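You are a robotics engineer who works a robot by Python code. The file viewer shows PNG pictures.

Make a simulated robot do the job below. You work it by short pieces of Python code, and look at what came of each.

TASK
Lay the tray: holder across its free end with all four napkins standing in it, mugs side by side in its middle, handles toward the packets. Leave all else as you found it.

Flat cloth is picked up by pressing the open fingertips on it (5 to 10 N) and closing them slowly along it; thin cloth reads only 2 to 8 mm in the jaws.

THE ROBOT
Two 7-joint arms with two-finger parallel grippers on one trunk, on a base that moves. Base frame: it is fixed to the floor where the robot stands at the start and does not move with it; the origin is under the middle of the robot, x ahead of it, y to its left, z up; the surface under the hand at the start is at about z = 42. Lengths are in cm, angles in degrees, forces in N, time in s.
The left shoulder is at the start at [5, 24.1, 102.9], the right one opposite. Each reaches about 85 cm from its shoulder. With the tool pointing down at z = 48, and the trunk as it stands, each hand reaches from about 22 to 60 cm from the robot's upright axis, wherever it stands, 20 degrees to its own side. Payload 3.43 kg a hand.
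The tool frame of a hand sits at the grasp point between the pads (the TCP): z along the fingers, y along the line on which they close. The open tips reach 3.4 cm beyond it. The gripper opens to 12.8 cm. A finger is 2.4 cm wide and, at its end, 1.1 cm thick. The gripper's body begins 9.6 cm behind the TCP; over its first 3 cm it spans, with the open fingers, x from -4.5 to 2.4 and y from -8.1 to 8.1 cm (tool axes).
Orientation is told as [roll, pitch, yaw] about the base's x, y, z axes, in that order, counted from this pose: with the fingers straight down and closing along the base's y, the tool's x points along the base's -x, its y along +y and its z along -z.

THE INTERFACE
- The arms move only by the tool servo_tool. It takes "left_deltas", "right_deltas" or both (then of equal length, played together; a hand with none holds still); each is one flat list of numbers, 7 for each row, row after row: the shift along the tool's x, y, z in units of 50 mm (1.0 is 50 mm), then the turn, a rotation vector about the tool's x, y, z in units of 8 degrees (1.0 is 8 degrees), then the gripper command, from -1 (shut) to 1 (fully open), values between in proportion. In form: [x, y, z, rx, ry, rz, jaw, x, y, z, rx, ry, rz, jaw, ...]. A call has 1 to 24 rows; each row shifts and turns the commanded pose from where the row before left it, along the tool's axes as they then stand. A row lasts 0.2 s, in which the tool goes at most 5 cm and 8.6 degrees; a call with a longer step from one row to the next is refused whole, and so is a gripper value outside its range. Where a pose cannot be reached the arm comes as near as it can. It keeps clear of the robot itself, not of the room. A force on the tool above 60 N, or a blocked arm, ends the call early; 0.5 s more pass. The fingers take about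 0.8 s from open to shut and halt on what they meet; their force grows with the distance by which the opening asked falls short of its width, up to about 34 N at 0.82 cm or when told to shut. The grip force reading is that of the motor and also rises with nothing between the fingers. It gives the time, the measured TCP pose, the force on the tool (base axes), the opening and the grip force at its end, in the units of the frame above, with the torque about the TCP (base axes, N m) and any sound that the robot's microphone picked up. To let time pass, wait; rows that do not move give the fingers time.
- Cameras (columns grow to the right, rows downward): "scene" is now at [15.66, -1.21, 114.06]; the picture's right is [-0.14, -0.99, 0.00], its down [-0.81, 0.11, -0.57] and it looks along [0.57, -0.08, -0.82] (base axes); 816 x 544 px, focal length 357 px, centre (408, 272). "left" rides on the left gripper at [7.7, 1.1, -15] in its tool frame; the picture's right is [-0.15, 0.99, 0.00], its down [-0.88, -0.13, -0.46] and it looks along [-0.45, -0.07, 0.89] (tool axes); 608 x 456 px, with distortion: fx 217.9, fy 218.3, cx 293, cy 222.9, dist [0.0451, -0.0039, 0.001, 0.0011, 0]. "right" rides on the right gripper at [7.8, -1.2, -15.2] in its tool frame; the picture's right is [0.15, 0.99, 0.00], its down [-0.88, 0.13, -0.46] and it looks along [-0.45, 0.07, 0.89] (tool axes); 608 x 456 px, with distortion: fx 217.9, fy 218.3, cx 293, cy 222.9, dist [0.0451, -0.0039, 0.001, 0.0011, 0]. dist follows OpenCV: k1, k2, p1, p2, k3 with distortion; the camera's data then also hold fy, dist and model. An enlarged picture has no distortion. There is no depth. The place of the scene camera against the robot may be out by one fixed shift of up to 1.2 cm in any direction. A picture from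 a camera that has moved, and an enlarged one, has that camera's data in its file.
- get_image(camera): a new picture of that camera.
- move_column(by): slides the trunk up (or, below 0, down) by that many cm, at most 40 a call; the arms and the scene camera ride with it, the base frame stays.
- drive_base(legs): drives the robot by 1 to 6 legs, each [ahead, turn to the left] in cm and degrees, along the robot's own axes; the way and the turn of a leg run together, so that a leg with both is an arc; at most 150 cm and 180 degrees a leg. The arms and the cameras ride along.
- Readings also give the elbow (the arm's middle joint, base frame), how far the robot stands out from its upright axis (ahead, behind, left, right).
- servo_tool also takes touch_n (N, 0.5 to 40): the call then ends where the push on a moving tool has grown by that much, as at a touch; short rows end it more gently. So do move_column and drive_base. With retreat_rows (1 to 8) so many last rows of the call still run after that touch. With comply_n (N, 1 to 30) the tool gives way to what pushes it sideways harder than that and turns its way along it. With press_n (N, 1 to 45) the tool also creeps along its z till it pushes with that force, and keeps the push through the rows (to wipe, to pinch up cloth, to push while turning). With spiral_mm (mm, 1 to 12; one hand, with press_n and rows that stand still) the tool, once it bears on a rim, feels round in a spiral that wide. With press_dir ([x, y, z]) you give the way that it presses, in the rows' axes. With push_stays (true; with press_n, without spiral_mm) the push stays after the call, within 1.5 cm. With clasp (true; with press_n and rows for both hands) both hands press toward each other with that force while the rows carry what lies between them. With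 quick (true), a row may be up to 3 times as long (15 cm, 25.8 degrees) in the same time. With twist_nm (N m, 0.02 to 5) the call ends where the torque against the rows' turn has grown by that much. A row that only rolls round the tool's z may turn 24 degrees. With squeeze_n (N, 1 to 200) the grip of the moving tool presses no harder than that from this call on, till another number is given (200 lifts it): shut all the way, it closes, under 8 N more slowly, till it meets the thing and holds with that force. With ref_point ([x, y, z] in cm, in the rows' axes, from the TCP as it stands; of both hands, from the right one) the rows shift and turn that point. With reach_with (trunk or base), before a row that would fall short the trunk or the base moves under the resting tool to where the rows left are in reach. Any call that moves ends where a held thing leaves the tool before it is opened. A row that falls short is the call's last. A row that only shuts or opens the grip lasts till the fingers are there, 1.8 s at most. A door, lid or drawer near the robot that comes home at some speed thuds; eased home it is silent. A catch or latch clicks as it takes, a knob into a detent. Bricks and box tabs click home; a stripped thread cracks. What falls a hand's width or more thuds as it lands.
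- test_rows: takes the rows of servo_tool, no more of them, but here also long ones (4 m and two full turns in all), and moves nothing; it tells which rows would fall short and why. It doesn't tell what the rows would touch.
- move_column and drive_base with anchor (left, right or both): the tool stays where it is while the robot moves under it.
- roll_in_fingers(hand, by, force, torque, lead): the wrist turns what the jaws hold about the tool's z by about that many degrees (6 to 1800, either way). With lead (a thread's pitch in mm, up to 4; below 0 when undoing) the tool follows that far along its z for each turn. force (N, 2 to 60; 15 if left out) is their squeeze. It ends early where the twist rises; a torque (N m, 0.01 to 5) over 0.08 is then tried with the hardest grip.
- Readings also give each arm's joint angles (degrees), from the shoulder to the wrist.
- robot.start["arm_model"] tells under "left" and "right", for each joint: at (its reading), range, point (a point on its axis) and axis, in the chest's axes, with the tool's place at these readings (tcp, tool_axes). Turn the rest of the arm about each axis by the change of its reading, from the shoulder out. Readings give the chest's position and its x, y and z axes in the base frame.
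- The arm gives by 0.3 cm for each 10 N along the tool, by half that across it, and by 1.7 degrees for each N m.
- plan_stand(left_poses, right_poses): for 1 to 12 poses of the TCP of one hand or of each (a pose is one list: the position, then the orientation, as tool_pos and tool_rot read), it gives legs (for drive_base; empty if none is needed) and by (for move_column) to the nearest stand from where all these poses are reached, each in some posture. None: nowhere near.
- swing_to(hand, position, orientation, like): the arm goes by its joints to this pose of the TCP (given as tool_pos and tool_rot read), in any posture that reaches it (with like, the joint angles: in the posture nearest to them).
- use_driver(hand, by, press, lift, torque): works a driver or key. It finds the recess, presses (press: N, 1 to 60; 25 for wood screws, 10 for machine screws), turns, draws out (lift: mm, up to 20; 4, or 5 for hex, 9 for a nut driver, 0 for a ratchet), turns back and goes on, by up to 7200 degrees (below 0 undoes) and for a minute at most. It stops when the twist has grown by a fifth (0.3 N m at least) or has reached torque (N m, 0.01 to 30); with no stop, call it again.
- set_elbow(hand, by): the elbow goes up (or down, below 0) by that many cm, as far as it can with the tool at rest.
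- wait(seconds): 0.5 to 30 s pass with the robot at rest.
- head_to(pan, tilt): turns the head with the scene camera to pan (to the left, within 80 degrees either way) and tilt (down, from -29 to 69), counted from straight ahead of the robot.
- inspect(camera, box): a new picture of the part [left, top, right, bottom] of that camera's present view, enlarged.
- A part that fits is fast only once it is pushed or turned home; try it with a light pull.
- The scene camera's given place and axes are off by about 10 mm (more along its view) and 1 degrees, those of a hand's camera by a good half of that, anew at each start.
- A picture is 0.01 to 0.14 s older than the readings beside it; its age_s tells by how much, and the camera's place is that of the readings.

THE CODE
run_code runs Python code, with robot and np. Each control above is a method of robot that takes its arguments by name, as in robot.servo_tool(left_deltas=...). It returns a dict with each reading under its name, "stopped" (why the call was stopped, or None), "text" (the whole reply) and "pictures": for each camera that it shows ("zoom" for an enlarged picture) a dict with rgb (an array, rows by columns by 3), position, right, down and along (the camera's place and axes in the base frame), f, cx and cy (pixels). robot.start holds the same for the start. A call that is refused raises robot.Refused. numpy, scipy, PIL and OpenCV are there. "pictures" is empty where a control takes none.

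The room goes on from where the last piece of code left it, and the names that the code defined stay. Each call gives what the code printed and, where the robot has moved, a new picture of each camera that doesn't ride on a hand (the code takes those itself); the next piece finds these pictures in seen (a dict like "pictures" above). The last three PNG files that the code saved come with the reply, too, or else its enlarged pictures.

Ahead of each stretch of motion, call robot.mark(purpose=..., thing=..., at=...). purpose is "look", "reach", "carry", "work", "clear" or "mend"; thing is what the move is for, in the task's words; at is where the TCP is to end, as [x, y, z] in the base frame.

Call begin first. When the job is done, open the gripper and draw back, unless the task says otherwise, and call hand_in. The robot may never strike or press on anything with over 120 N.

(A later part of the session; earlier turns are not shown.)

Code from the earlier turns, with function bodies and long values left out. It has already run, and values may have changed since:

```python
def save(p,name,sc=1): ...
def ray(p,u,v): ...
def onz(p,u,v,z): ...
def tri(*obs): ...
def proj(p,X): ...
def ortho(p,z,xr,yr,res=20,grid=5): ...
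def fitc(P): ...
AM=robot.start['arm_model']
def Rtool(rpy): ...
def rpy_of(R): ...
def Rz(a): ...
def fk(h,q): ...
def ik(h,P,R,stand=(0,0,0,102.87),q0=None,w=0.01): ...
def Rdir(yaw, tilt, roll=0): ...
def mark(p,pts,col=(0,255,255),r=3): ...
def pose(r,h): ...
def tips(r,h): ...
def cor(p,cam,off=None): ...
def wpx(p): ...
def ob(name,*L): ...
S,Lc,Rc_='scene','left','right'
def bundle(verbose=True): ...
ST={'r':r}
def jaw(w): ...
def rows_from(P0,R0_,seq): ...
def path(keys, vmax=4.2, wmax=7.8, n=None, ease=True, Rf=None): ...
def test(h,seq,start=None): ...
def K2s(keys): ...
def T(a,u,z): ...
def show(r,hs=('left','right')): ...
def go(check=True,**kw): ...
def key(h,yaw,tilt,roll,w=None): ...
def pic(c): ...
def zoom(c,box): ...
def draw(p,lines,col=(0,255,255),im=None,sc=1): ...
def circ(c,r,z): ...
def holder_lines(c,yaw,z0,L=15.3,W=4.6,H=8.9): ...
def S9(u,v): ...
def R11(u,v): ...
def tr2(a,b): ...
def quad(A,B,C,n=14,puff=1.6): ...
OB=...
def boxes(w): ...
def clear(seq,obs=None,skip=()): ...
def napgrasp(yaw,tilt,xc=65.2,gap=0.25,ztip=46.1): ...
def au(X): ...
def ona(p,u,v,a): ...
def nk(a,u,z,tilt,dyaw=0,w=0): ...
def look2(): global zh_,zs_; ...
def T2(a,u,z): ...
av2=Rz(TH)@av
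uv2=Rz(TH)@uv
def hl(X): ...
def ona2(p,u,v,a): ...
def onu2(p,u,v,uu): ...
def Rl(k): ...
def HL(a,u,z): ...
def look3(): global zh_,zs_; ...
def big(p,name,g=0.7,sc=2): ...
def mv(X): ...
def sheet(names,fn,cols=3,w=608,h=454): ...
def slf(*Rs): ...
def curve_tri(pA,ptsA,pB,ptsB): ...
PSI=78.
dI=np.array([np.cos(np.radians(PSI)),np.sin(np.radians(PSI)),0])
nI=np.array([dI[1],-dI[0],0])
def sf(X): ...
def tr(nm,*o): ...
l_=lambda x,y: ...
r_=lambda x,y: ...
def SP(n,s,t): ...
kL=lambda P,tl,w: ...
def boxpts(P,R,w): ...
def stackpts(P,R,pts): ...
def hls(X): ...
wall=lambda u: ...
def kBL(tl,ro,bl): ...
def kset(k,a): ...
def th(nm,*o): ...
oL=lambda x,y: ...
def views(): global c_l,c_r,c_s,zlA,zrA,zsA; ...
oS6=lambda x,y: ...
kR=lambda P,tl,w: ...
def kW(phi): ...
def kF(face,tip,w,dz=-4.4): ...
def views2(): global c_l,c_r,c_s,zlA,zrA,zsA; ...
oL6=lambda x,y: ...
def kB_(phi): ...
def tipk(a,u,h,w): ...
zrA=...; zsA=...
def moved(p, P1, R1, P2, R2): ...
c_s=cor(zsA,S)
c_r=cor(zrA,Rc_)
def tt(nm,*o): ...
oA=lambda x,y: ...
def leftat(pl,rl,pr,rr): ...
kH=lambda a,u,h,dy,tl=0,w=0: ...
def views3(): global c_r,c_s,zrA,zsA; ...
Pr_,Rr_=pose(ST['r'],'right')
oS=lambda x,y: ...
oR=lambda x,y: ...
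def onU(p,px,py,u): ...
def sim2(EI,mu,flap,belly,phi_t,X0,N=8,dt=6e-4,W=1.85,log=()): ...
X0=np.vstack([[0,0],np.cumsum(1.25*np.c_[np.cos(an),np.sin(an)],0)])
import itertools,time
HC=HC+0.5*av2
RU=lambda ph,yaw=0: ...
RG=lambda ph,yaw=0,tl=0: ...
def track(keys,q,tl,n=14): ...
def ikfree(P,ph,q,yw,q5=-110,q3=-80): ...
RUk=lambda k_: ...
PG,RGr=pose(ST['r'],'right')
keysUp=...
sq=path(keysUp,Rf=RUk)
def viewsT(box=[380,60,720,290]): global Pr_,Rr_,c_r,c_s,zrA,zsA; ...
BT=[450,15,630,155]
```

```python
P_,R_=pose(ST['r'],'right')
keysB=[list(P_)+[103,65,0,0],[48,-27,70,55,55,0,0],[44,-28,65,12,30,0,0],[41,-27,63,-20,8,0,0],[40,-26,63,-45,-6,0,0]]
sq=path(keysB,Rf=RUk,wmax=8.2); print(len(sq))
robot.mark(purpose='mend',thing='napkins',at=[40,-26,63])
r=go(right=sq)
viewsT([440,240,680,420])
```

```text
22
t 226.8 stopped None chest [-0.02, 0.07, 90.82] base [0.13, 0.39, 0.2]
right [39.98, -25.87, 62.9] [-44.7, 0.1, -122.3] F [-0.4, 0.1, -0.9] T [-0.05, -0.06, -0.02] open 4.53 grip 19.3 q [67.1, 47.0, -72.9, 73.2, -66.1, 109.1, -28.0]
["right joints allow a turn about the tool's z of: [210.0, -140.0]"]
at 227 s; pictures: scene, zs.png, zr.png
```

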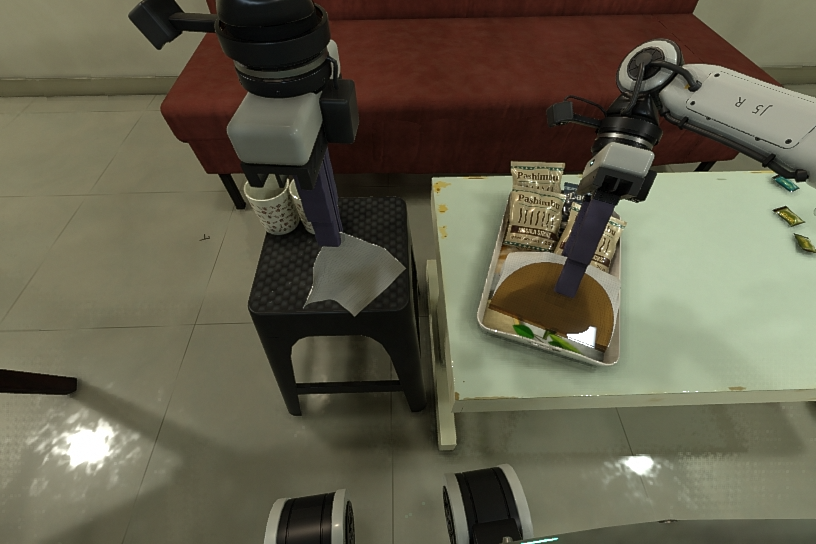

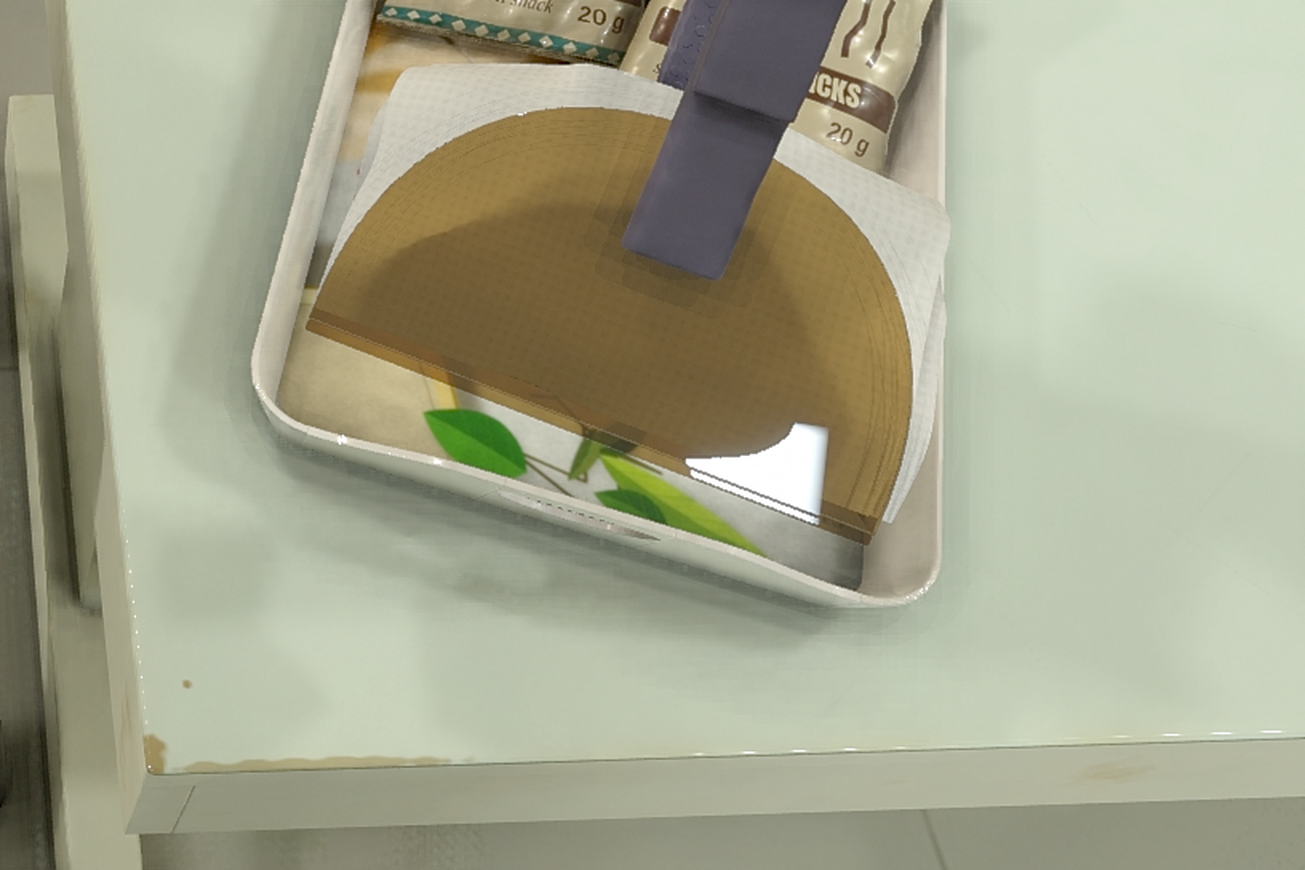

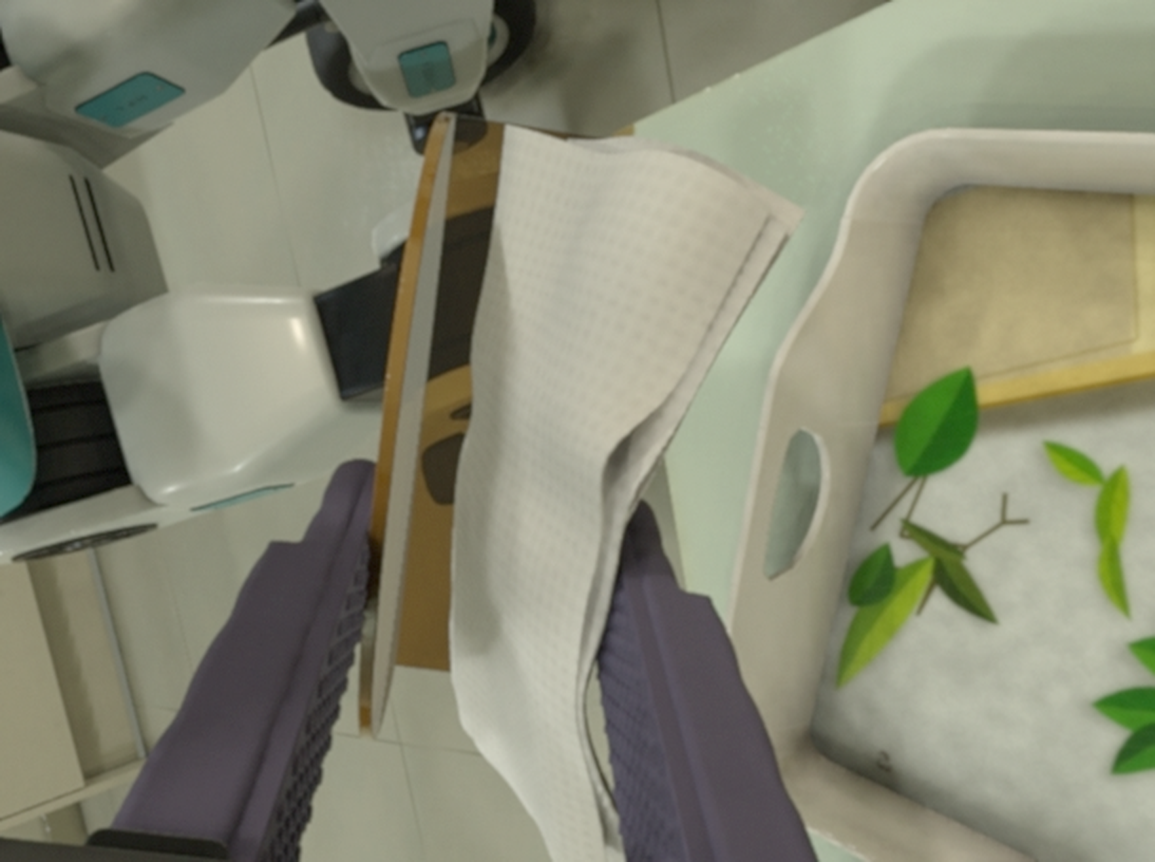

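```python
viewsT([470,235,650,365])
pl=pic('left'); big(pl,'l.png',0.7,2)
```

```text
at 228 s; pictures: zs.png, zr.png, l.png
```

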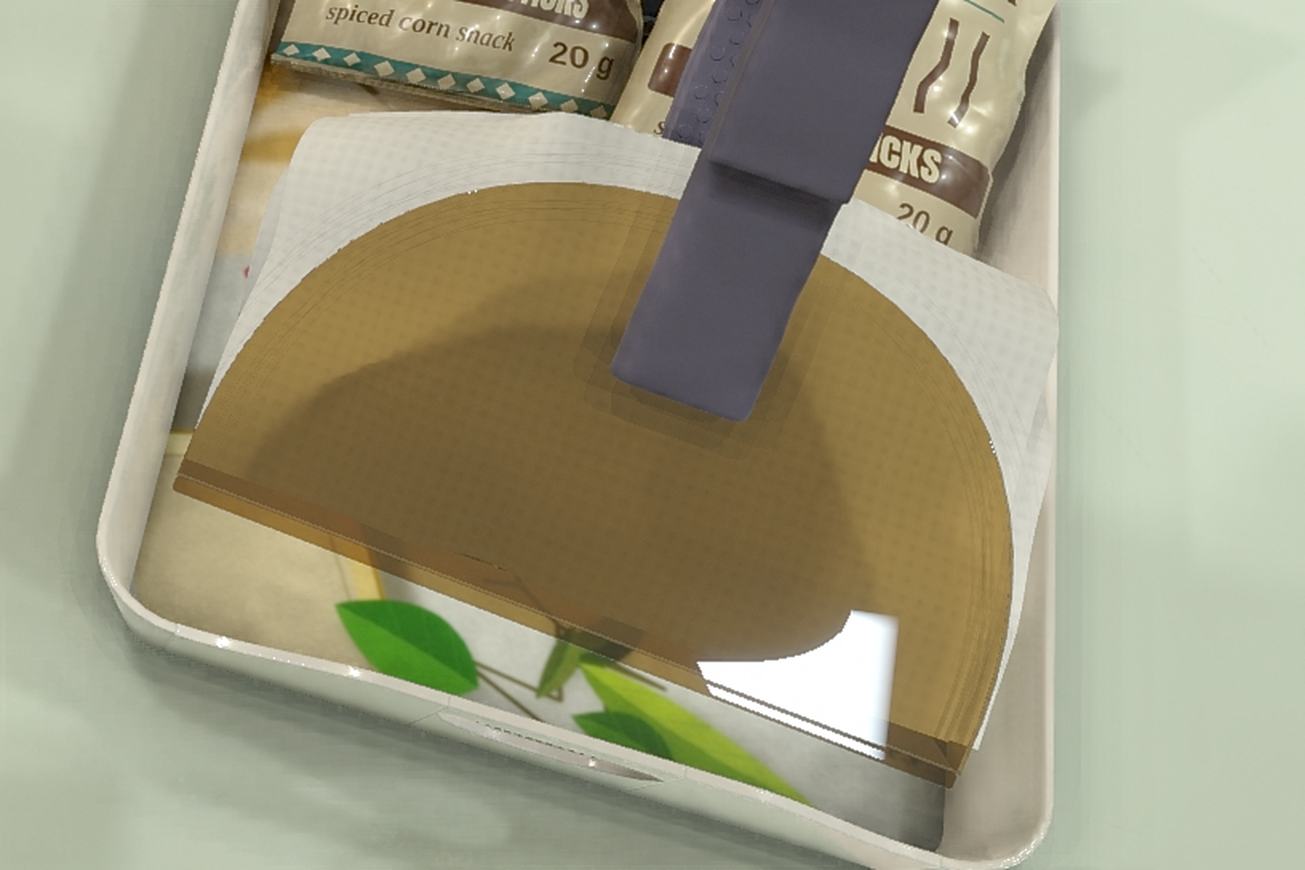

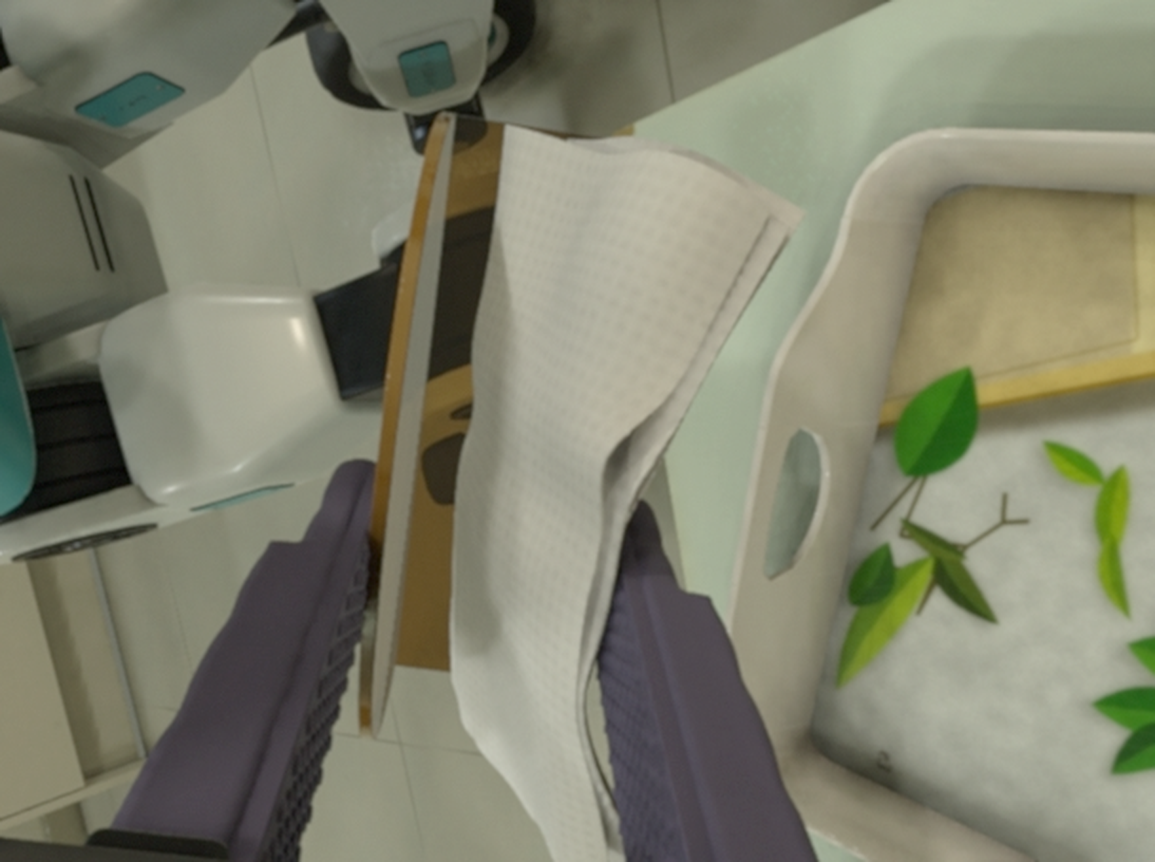

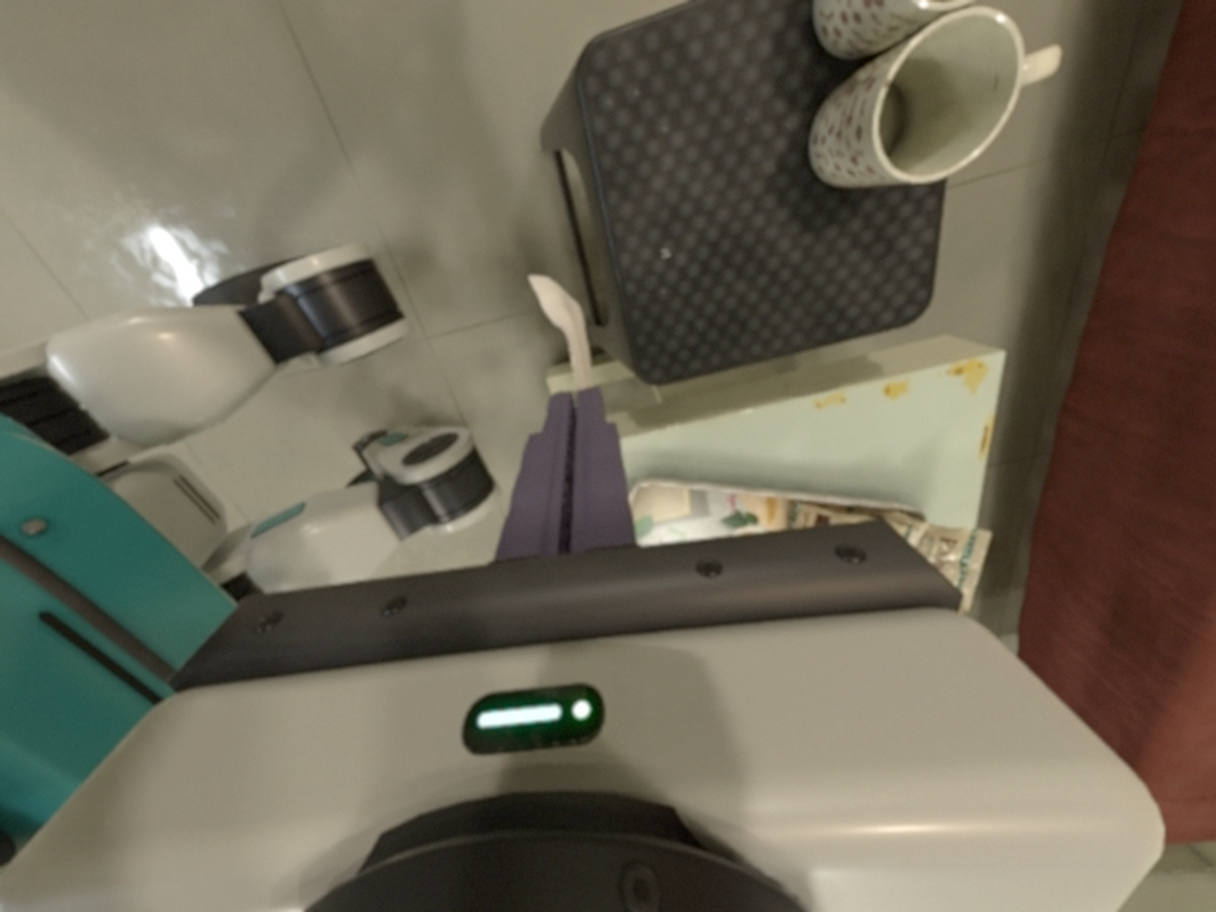

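```python
P_,R_=pose(ST['r'],'right')
PD=PG-0.35*av2+0.15*uv2
keysD=[list(P_)+[-45,-6,0,0],[41.6,-28.3,60,-22,-2,0,0],list(PD+[0.3,0,4.5])+[-6,0,0,0],list(PD+[0,0,1.2])+[-1,0,0,0],list(PD+[0,0,0.03])+[0,0,0,0]]
sq=path(keysD,Rf=RUk,wmax=5.5,vmax=1.6); print(len(sq))
robot.mark(purpose='carry',thing='holder',at=list(map(float,PD)))
r=go(right=sq)
views3()
```

```text
12
t 230.3 stopped None chest [-0.03, -0.02, 90.94] base [0.13, 0.39, 0.2]
right [40.99, -29.66, 51.06] [-0.4, 0.0, -116.5] F [0.2, 0.1, -0.8] T [-0.06, 0.03, 0.01] open 4.53 grip 19.6 q [59.0, 59.5, -81.5, 105.6, -109.9, 76.8, -16.3]
["right joints allow a turn about the tool's z of: [190.0, -160.0]"]
TCP [-0.31 -0.37  8.96]
at 231 s; pictures: scene, zs.png, zr.png
```

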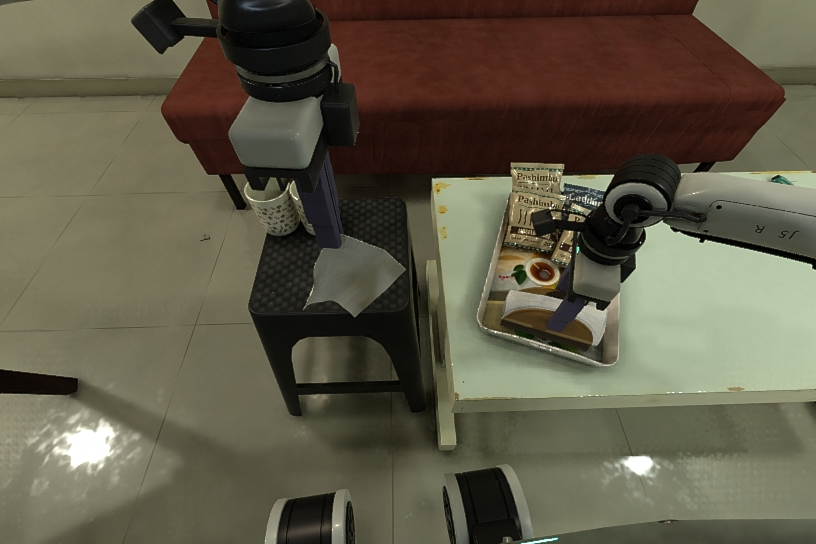

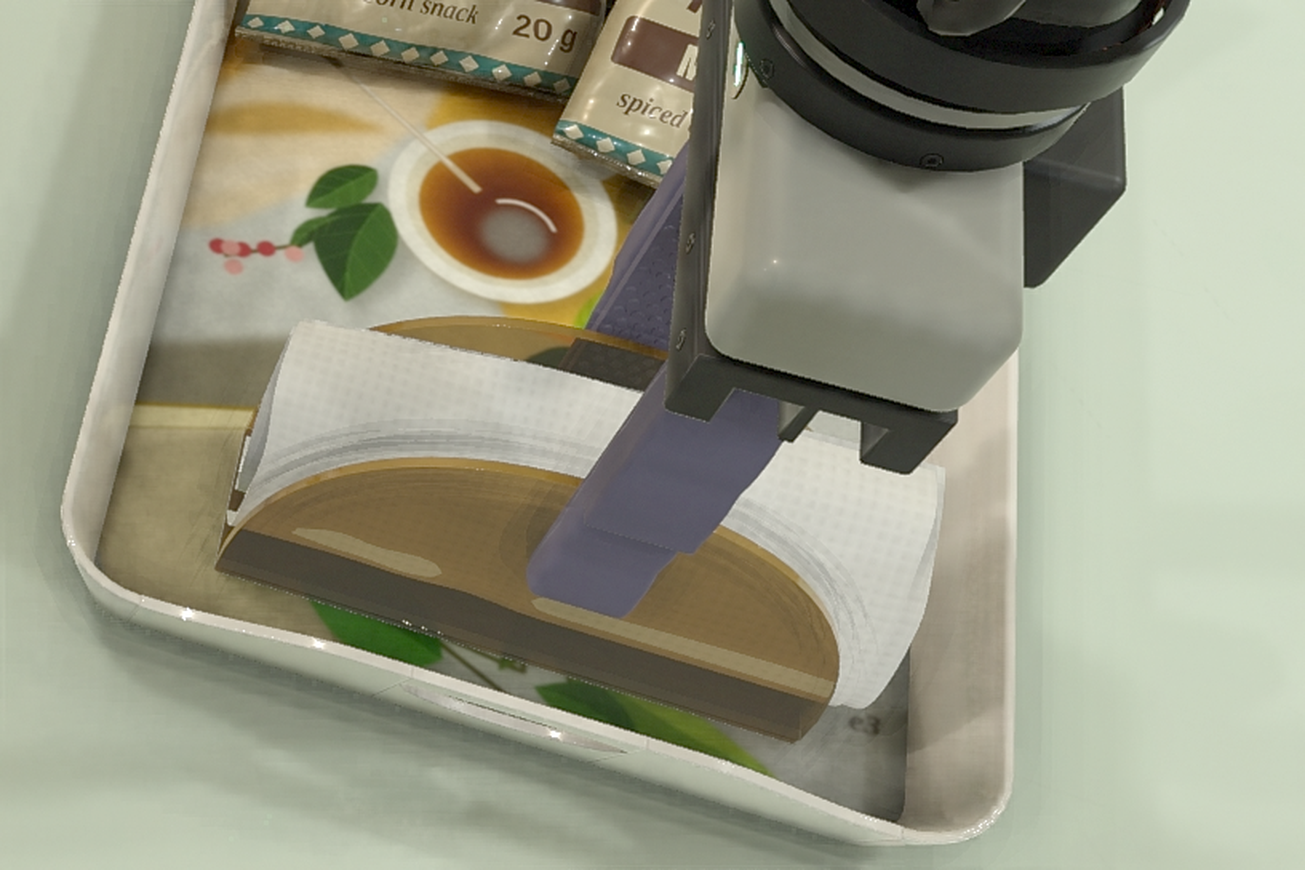

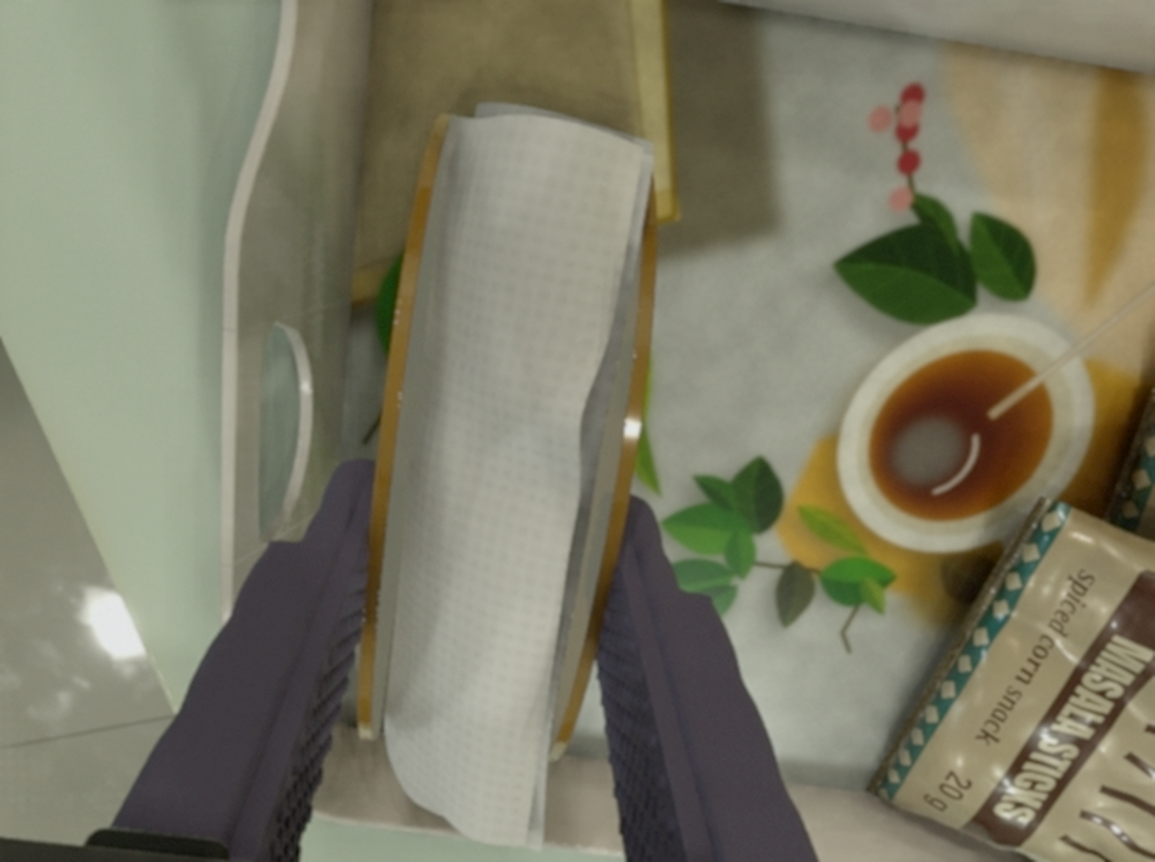

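```python
HC=HC-0.31*av2-0.05*uv2
views3()
zl=zoom('left',[305,225,385,285]); big(zl,'zl.png',0.7,2); c_l=cor(zl,Lc)
```

```text
TCP [ 0.   -0.32  8.96]
at 231 s; pictures: zs.png, zr.png, zl.png
```

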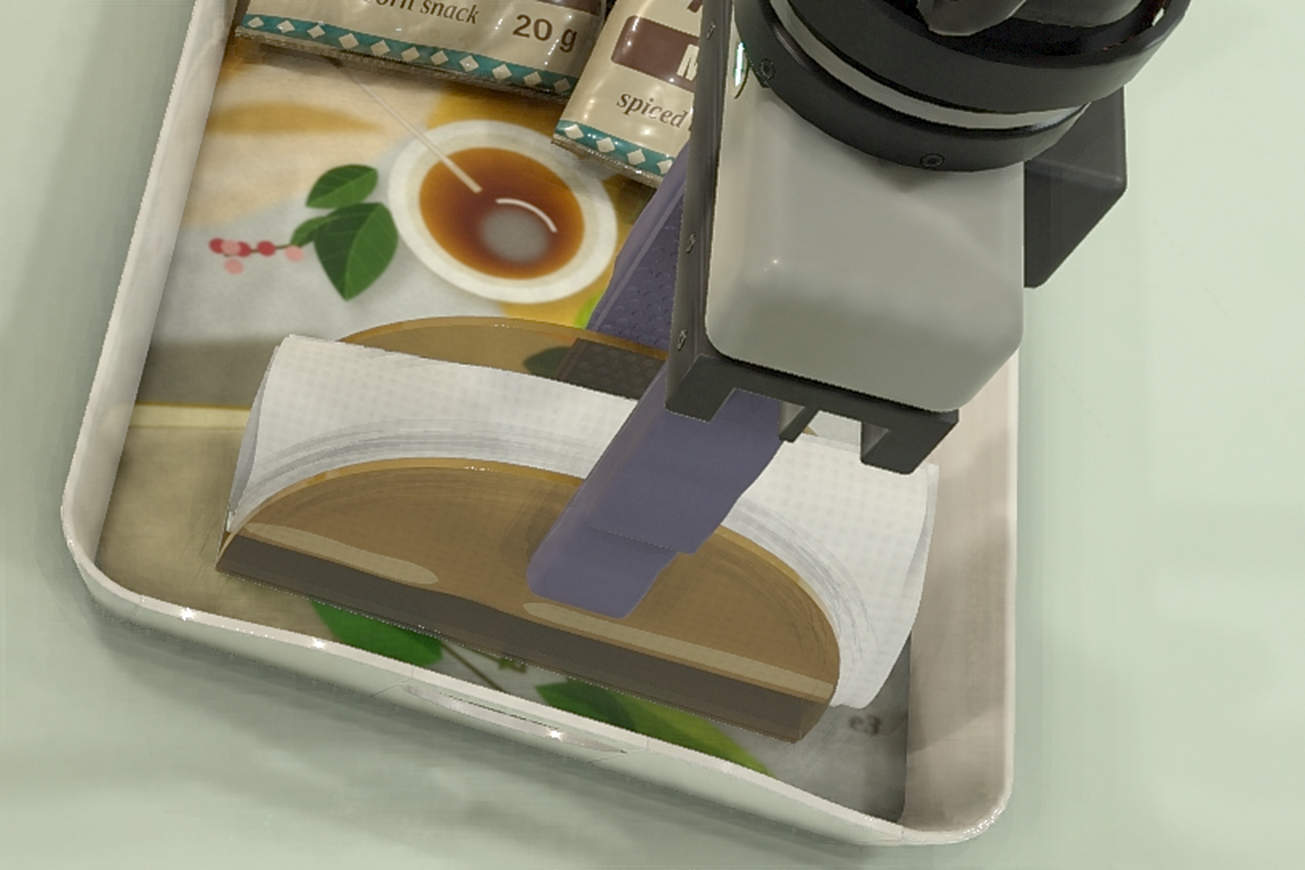

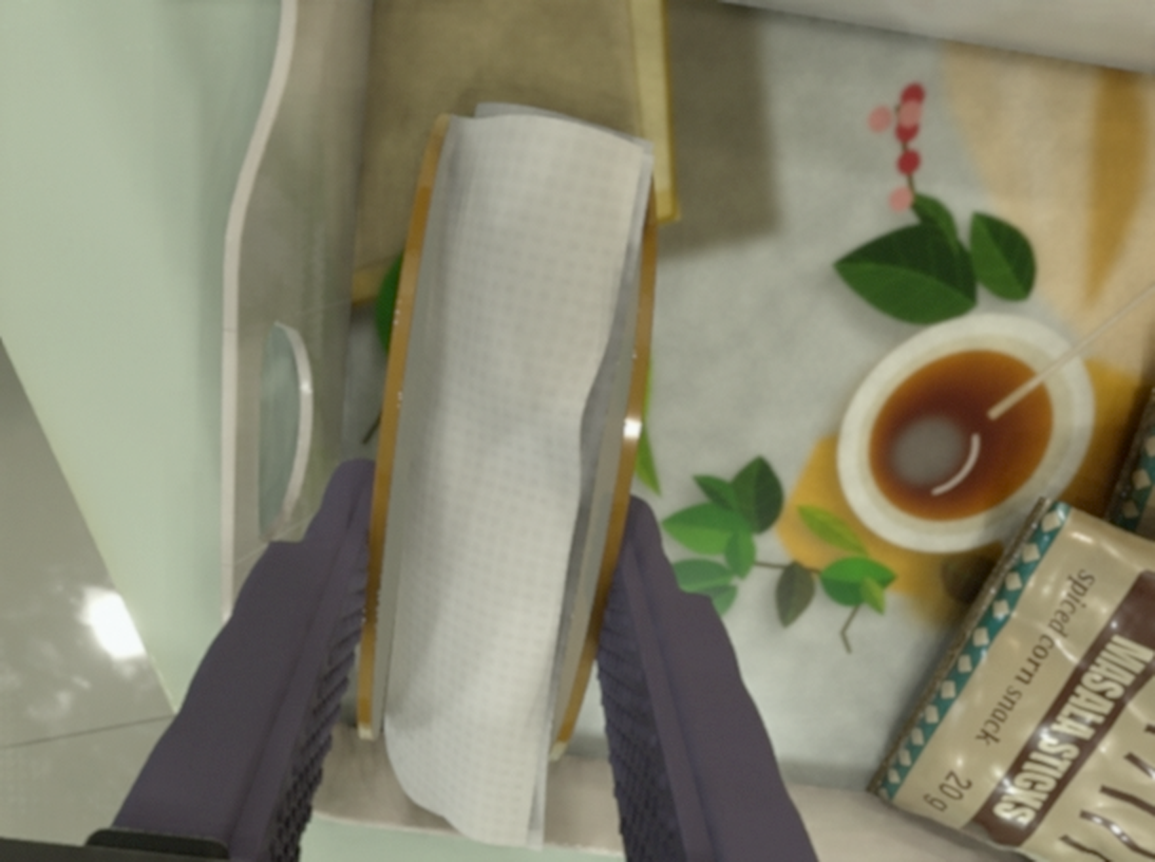

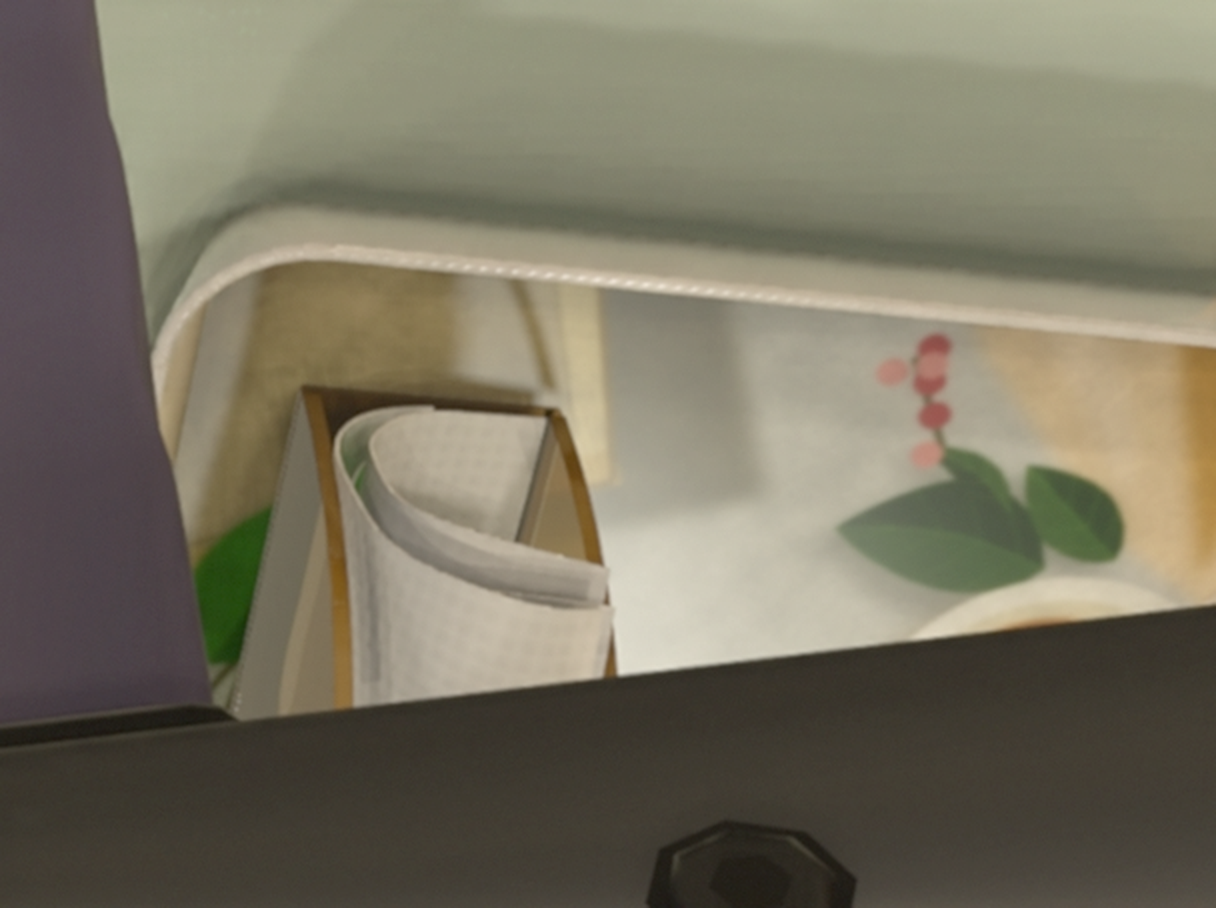

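```python
PR=np.array(list(itertools.product([16,22,28,36],[0.25,0.35,0.45],[15,35],[20,40,60],[100])),float)
o=sim2(PR[:,0],PR[:,1],PR[:,2],PR[:,3],([0,0.6,2.0,3.0,4.2,5.7,6.3,8.0,8.6],[0,0,103,103,50,-45,-45,0,0],PR[:,4]/100),X0,log=(0.6,3.0,6.3,8.6))
an=np.radians([8,20,40,62,80,88,90,90]); XJ=np.vstack([[0,0],np.cumsum(1.25*np.c_[np.cos(an),np.sin(an)],0)]); XJ[:,0]+=1.84-XJ[:,0].max(); XJ[:,0]=np.maximum(XJ[:,0],-1.85)
oj=sim2(PR[:,0],PR[:,1],PR[:,2],PR[:,3],([0,1.5],[0,0],PR[:,4]/100),XJ,log=(1.5,))
Xs=np.c_[np.full(9,-1.8),np.arange(9)*1.25]
oq=sim2(PR[:,0],PR[:,1],PR[:,2],PR[:,3],([0,0.2,1.1,1.6,3.0,3.6],[60,60,-55,-55,0,0],PR[:,4]/100),Xs,log=(1.6,3.6))
f_=lambda X:'b%4.1f m%4.1f h%4.1f'%(X[0,0],X[4,0],X[:,1].max())
for i,p_ in enumerate(PR):
    if o[8.6][i,4,0]<0 and o[8.6][i,0,0]>0 and o[3.0][i,0,0]<0.5 or 0: print(p_[:4],'C h%.1f'%o[0.6][i,:,1].max(),'|103:',f_(o[3.0][i]),'|-45:',f_(o[6.3][i]),'|end',f_(o[8.6][i]),'|Jfar',f_(oj[1.5][i]),'|quick',f_(oq[3.6][i]))
```

```text
[28.    0.25 35.   60.  ] C h4.7 |103: b-1.3 m-1.8 h10.4 |-45: b 1.9 m-1.9 h 4.8 |end b 1.9 m-1.9 h 4.7 |Jfar b-1.8 m-1.6 h 8.3 |quick b 1.9 m-1.9 h 4.7
[36.    0.25 15.   60.  ] C h5.1 |103: b-0.9 m-1.8 h10.5 |-45: b 1.9 m-1.9 h 5.3 |end b 1.9 m-1.9 h 5.2 |Jfar b 1.9 m-1.9 h 5.1 |quick b 1.9 m-1.9 h 5.2
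[36.    0.25 35.   60.  ] C h4.8 |103: b-0.9 m-1.8 h10.4 |-45: b 1.9 m-1.9 h 4.9 |end b 1.9 m-1.9 h 4.9 |Jfar b 1.9 m-1.9 h 4.8 |quick b 1.9 m-1.9 h 4.9
at 231 s; pictures: none, as the robot has not moved
```

```python
for i,p_ in enumerate(PR):
    if p_[2]==15 and p_[1]<0.4 or (p_[2]==35 and p_[1]==0.35): print(p_[:4],'C%.1f'%o[0.6][i,:,1].max(),'|103:',f_(o[3.0][i]),'|-45:',f_(o[6.3][i]),'|end',f_(o[8.6][i]),'|Jf',f_(oj[1.5][i]),'|q',f_(oq[3.6][i]))
```

```text
[16.    0.25 15.   20.  ] C4.8 |103: b-1.9 m-1.8 h11.3 |-45: b-1.9 m 1.9 h 7.3 |end b-1.9 m 1.9 h 7.1 |Jf b-1.9 m 1.9 h 7.1 |q b-1.9 m 1.9 h 7.1
[16.    0.25 15.   40.  ] C4.9 |103: b-1.8 m-1.8 h11.1 |-45: b-1.9 m 1.7 h 7.5 |end b-1.9 m 1.8 h 7.3 |Jf b-1.9 m 1.8 h 7.2 |q b-1.9 m 1.8 h 7.3
[16.    0.25 15.   60.  ] C4.8 |103: b-1.8 m-1.8 h10.7 |-45: b-1.5 m 1.6 h 7.9 |end b-1.9 m 1.6 h 7.5 |Jf b-1.9 m 1.6 h 7.5 |q b-1.9 m 1.6 h 7.5
[16.    0.35 15.   20.  ] C4.8 |103: b-1.8 m-1.8 h10.3 |-45: b-1.9 m 1.9 h 7.2 |end b-1.9 m 1.9 h 7.1 |Jf b-1.9 m 1.9 h 7.0 |q b-1.9 m 1.9 h 7.1
[16.    0.35 15.   40.  ] C4.8 |103: b-1.8 m-1.8 h10.2 |-45: b-1.9 m 1.7 h 7.5 |end b-1.9 m 1.8 h 7.3 |Jf b-1.9 m 1.8 h 7.3 |q b-1.9 m 1.8 h 7.3
[16.    0.35 15.   60.  ] C4.9 |103: b 1.3 m-1.9 h 8.6 |-45: b 1.9 m-1.9 h 5.0 |end b 1.9 m-1.9 h 4.9 |Jf b-1.9 m 1.6 h 7.5 |q b-1.9 m 1.6 h 7.5
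[16.    0.35 35.   20.  ] C4.0 |103: b-1.8 m-1.8 h10.2 |-45: b-1.6 m 1.9 h 7.6 |end b-1.9 m 1.9 h 7.0 |Jf b-1.9 m 1.9 h 7.0 |q b-1.9 m 1.9 h 7.0
[16.    0.35 35.   40.  ] C4.3 |103: b-1.8 m-1.8 h10.1 |-45: b-1.2 m 1.9 h 7.8 |end b-1.9 m 1.9 h 7.1 |Jf b-1.9 m 1.9 h 7.0 |q b-1.9 m 1.9 h 7.1
[16.    0.35 35.   60.  ] C4.5 |103: b 1.2 m-1.9 h 8.6 |-45: b 1.9 m-1.9 h 4.8 |end b 1.9 m-1.9 h 4.6 |Jf b-1.9 m 1.7 h 7.4 |q b-1.9 m 1.7 h 7.4
[22.    0.25 15.   20.  ] C4.9 |103: b-1.9 m-1.8 h11.2 |-45: b-1.9 m 1.8 h 7.5 |end b-1.9 m 1.8 h 7.3 |Jf b-1.9 m 1.8 h 7.3 |q b-1.9 m 1.8 h 7.3
[22.    0.25 15.   40.  ] C4.9 |103: b-1.8 m-1.8 h11.0 |-45: b-1.9 m 1.6 h 7.7 |end b-1.9 m 1.7 h 7.6 |Jf b-1.9 m 1.7 h 7.5 |q b-1.9 m 1.7 h 7.6
[22.    0.25 15.   60.  ] C4.9 |103: b-1.8 m-1.8 h10.6 |-45: b-1.7 m 1.5 h 8.1 |end b-1.9 m 1.5 h 7.7 |Jf b-1.9 m 1.5 h 7.7 |q b-1.9 m 1.5 h 7.7
[22.    0.35 15.   20.  ] C4.9 |103: b-1.9 m-1.8 h10.4 |-45: b-1.9 m 1.8 h 7.4 |end b-1.9 m 1.8 h 7.3 |Jf b-1.9 m 1.8 h 7.3 |q b-1.9 m 1.8 h 7.3
[22.    0.35 15.   40.  ] C4.9 |103: b-1.8 m-1.8 h10.2 |-45: b-1.9 m 1.6 h 7.7 |end b-1.9 m 1.6 h 7.6 |Jf b-1.9 m 1.7 h 7.6 |q b-1.9 m 1.6 h 7.6
[22.    0.35 15.   60.  ] C4.9 |103: b 0.8 m-1.9 h 9.1 |-45: b 1.9 m-1.9 h 5.1 |end b 1.9 m-1.9 h 5.0 |Jf b-1.9 m 1.5 h 7.7 |q b-1.9 m 1.5 h 7.7
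[22.    0.35 35.   20.  ] C4.3 |103: b-1.9 m-1.8 h10.1 |-45: b-1.5 m 1.9 h 7.9 |end b-1.9 m 1.9 h 7.3 |Jf b-1.9 m 1.9 h 7.2 |q b-1.9 m 1.9 h 7.3
[22.    0.35 35.   40.  ] C4.5 |103: b-1.8 m-1.8 h10.0 |-45: b-1.8 m-1.7 h 7.9 |end b-1.8 m-1.8 h 7.9 |Jf b-1.9 m 1.8 h 7.4 |q b-1.9 m 1.7 h 7.4
[22.    0.35 35.   60.  ] C4.6 |103: b 0.8 m-1.9 h 9.0 |-45: b 1.9 m-1.9 h 4.8 |end b 1.9 m-1.9 h 4.7 |Jf b-1.9 m 1.6 h 7.6 |q b-1.8 m-1.8 h 7.8
[28.    0.25 15.   20.  ] C5.8 |103: b-1.8 m-1.8 h11.0 |-45: b-1.9 m 1.8 h 7.6 |end b-1.9 m 1.8 h 7.5 |Jf b-1.9 m 1.8 h 7.5 |q b-1.9 m 1.8 h 7.5
[28.    0.25 15.   40.  ] C5.0 |103: b-1.9 m-1.8 h10.7 |-45: b-1.9 m 1.6 h 7.9 |end b-1.9 m 1.6 h 7.7 |Jf b-1.9 m 1.6 h 7.7 |q b-1.9 m 1.6 h 7.7
[28.    0.25 15.   60.  ] C5.0 |103: b-1.3 m-1.8 h10.6 |-45: b-0.6 m 1.5 h 9.2 |end b-1.9 m 1.4 h 7.8 |Jf b-1.9 m 1.4 h 7.8 |q b 1.9 m-1.9 h 5.0
[28.    0.35 15.   20.  ] C5.8 |103: b-1.8 m-1.8 h10.4 |-45: b-1.9 m 1.8 h 7.6 |end b-1.9 m 1.8 h 7.5 |Jf b-1.9 m 1.8 h 7.5 |q b-1.9 m 1.8 h 7.5
[28.    0.35 15.   40.  ] C5.0 |103: b-1.9 m-1.8 h10.2 |-45: b-1.9 m 1.6 h 7.9 |end b-1.9 m 1.6 h 7.7 |Jf b-1.9 m 1.6 h 7.7 |q b-1.9 m 1.6 h 7.7
[28.    0.35 15.   60.  ] C5.0 |103: b 0.6 m-1.9 h 9.2 |-45: b 1.9 m-1.9 h 5.2 |end b 1.9 m-1.9 h 5.1 |Jf b-1.9 m 1.4 h 7.8 |q b-1.9 m 1.4 h 7.8
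[28.    0.35 35.   20.  ] C5.0 |103: b-1.8 m-1.8 h10.1 |-45: b-1.5 m 1.8 h 8.2 |end b-1.9 m 1.9 h 7.3 |Jf b-1.9 m 1.9 h 7.3 |q b-1.9 m 1.9 h 7.3
[28.    0.35 35.   40.  ] C4.7 |103: b-1.9 m-1.8 h10.0 |-45: b-1.3 m 1.7 h 8.6 |end b-1.9 m 1.7 h 7.5 |Jf b-1.9 m 1.7 h 7.5 |q b-1.9 m 1.7 h 7.5
[28.    0.35 35.   60.  ] C4.7 |103: b 0.6 m-1.9 h 9.1 |-45: b 1.9 m-1.9 h 4.9 |end b 1.9 m-1.9 h 4.8 |Jf b-1.9 m 1.5 h 7.7 |q b-1.8 m-1.6 h 8.4
[36.    0.25 15.   20.  ] C7.2 |103: b-1.8 m-1.8 h10.8 |-45: b-1.9 m 1.7 h 7.8 |end b-1.9 m 1.7 h 7.6 |Jf b-1.9 m 1.7 h 7.6 |q b-1.9 m 1.7 h 7.6
[36.    0.25 15.   40.  ] C5.2 |103: b-1.7 m-1.8 h10.7 |-45: b-1.4 m 1.5 h 8.7 |end b-1.9 m 1.5 h 8.1 |Jf b-1.9 m-1.4 h 8.7 |q b-1.9 m 1.5 h 8.1
[36.    0.25 15.   60.  ] C5.1 |103: b-0.9 m-1.8 h10.5 |-45: b 1.9 m-1.9 h 5.3 |end b 1.9 m-1.9 h 5.2 |Jf b 1.9 m-1.9 h 5.1 |q b 1.9 m-1.9 h 5.2
[36.    0.35 15.   20.  ] C7.2 |103: b-1.8 m-1.8 h10.4 |-45: b-1.9 m 1.7 h 7.8 |end b-1.9 m 1.7 h 7.8 |Jf b-1.9 m 1.7 h 7.6 |q b-1.9 m 1.7 h 7.8
[36.    0.35 15.   40.  ] C5.3 |103: b-1.7 m-1.8 h10.2 |-45: b-1.7 m 1.4 h 8.6 |end b-1.9 m 1.5 h 8.2 |Jf b-1.9 m 1.5 h 8.2 |q b-1.9 m 1.5 h 8.2
[36.    0.35 15.   60.  ] C5.2 |103: b 1.0 m-1.9 h 8.9 |-45: b 1.9 m-1.9 h 5.3 |end b 1.9 m-1.9 h 5.2 |Jf b-1.5 m-1.5 h 8.6 |q b 1.9 m-1.9 h 5.0
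[36.    0.35 35.   20.  ] C6.6 |103: b-1.8 m-1.8 h10.0 |-45: b-1.7 m 1.7 h 8.2 |end b-1.9 m 1.8 h 7.4 |Jf b-1.9 m 1.8 h 7.4 |q b-1.9 m 1.8 h 7.4
[36.    0.35 35.   40.  ] C4.8 |103: b-1.7 m-1.8 h10.0 |-45: b-0.7 m 1.8 h 8.8 |end b-1.9 m 1.6 h 7.7 |Jf b-1.9 m 1.3 h 8.4 |q b-1.9 m 1.6 h 7.7
[36.    0.35 35.   60.  ] C4.8 |103: b 1.0 m-1.9 h 8.7 |-45: b 1.9 m-1.9 h 4.9 |end b 1.9 m-1.9 h 4.9 |Jf b 1.9 m-1.9 h 4.7 |q b 1.9 m-1.9 h 4.8
at 231 s; pictures: none, as the robot has not moved
```

```python
zsN=zoom('scene',[280,215,430,330]); big(zsN,'zs.png',0.7,1.6); c_s=cor(zsN,S)
zlN=zoom('left',[240,120,340,210]); big(zlN,'zl.png',0.7,2); c_l=cor(zlN,Lc)
print(PSI,dI,nI, HC, (HC@av2,HC@uv2), T2(0,0,0))
print({k_:v.shape for k_,v in OB.items()})
print(AM['left']['range'])
```

```text
78.0 [0.20791169 0.9781476  0.        ] [ 0.9781476  -0.20791169  0.        ] [ 41.13023718 -29.37685514  42.1       ] (np.float64(49.91056977930631), np.float64(-7.976907439384824)) [-3.73030315 -5.74685468  0.        ]
{'packets': (588, 3), 'rim': (186, 3), 'table': (5472, 3), 'stool': (5555, 3), 'holder': (800, 3), 'mugs': (400, 3)}
[[-66.0, 170.0], [-23.0, 147.0], [-147.0, 147.0], [2.0, 144.0], [-164.0, 164.0], [-115.0, 115.0], [-172.0, 172.0]]
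at 231 s; pictures: zs.png, zl.png
```

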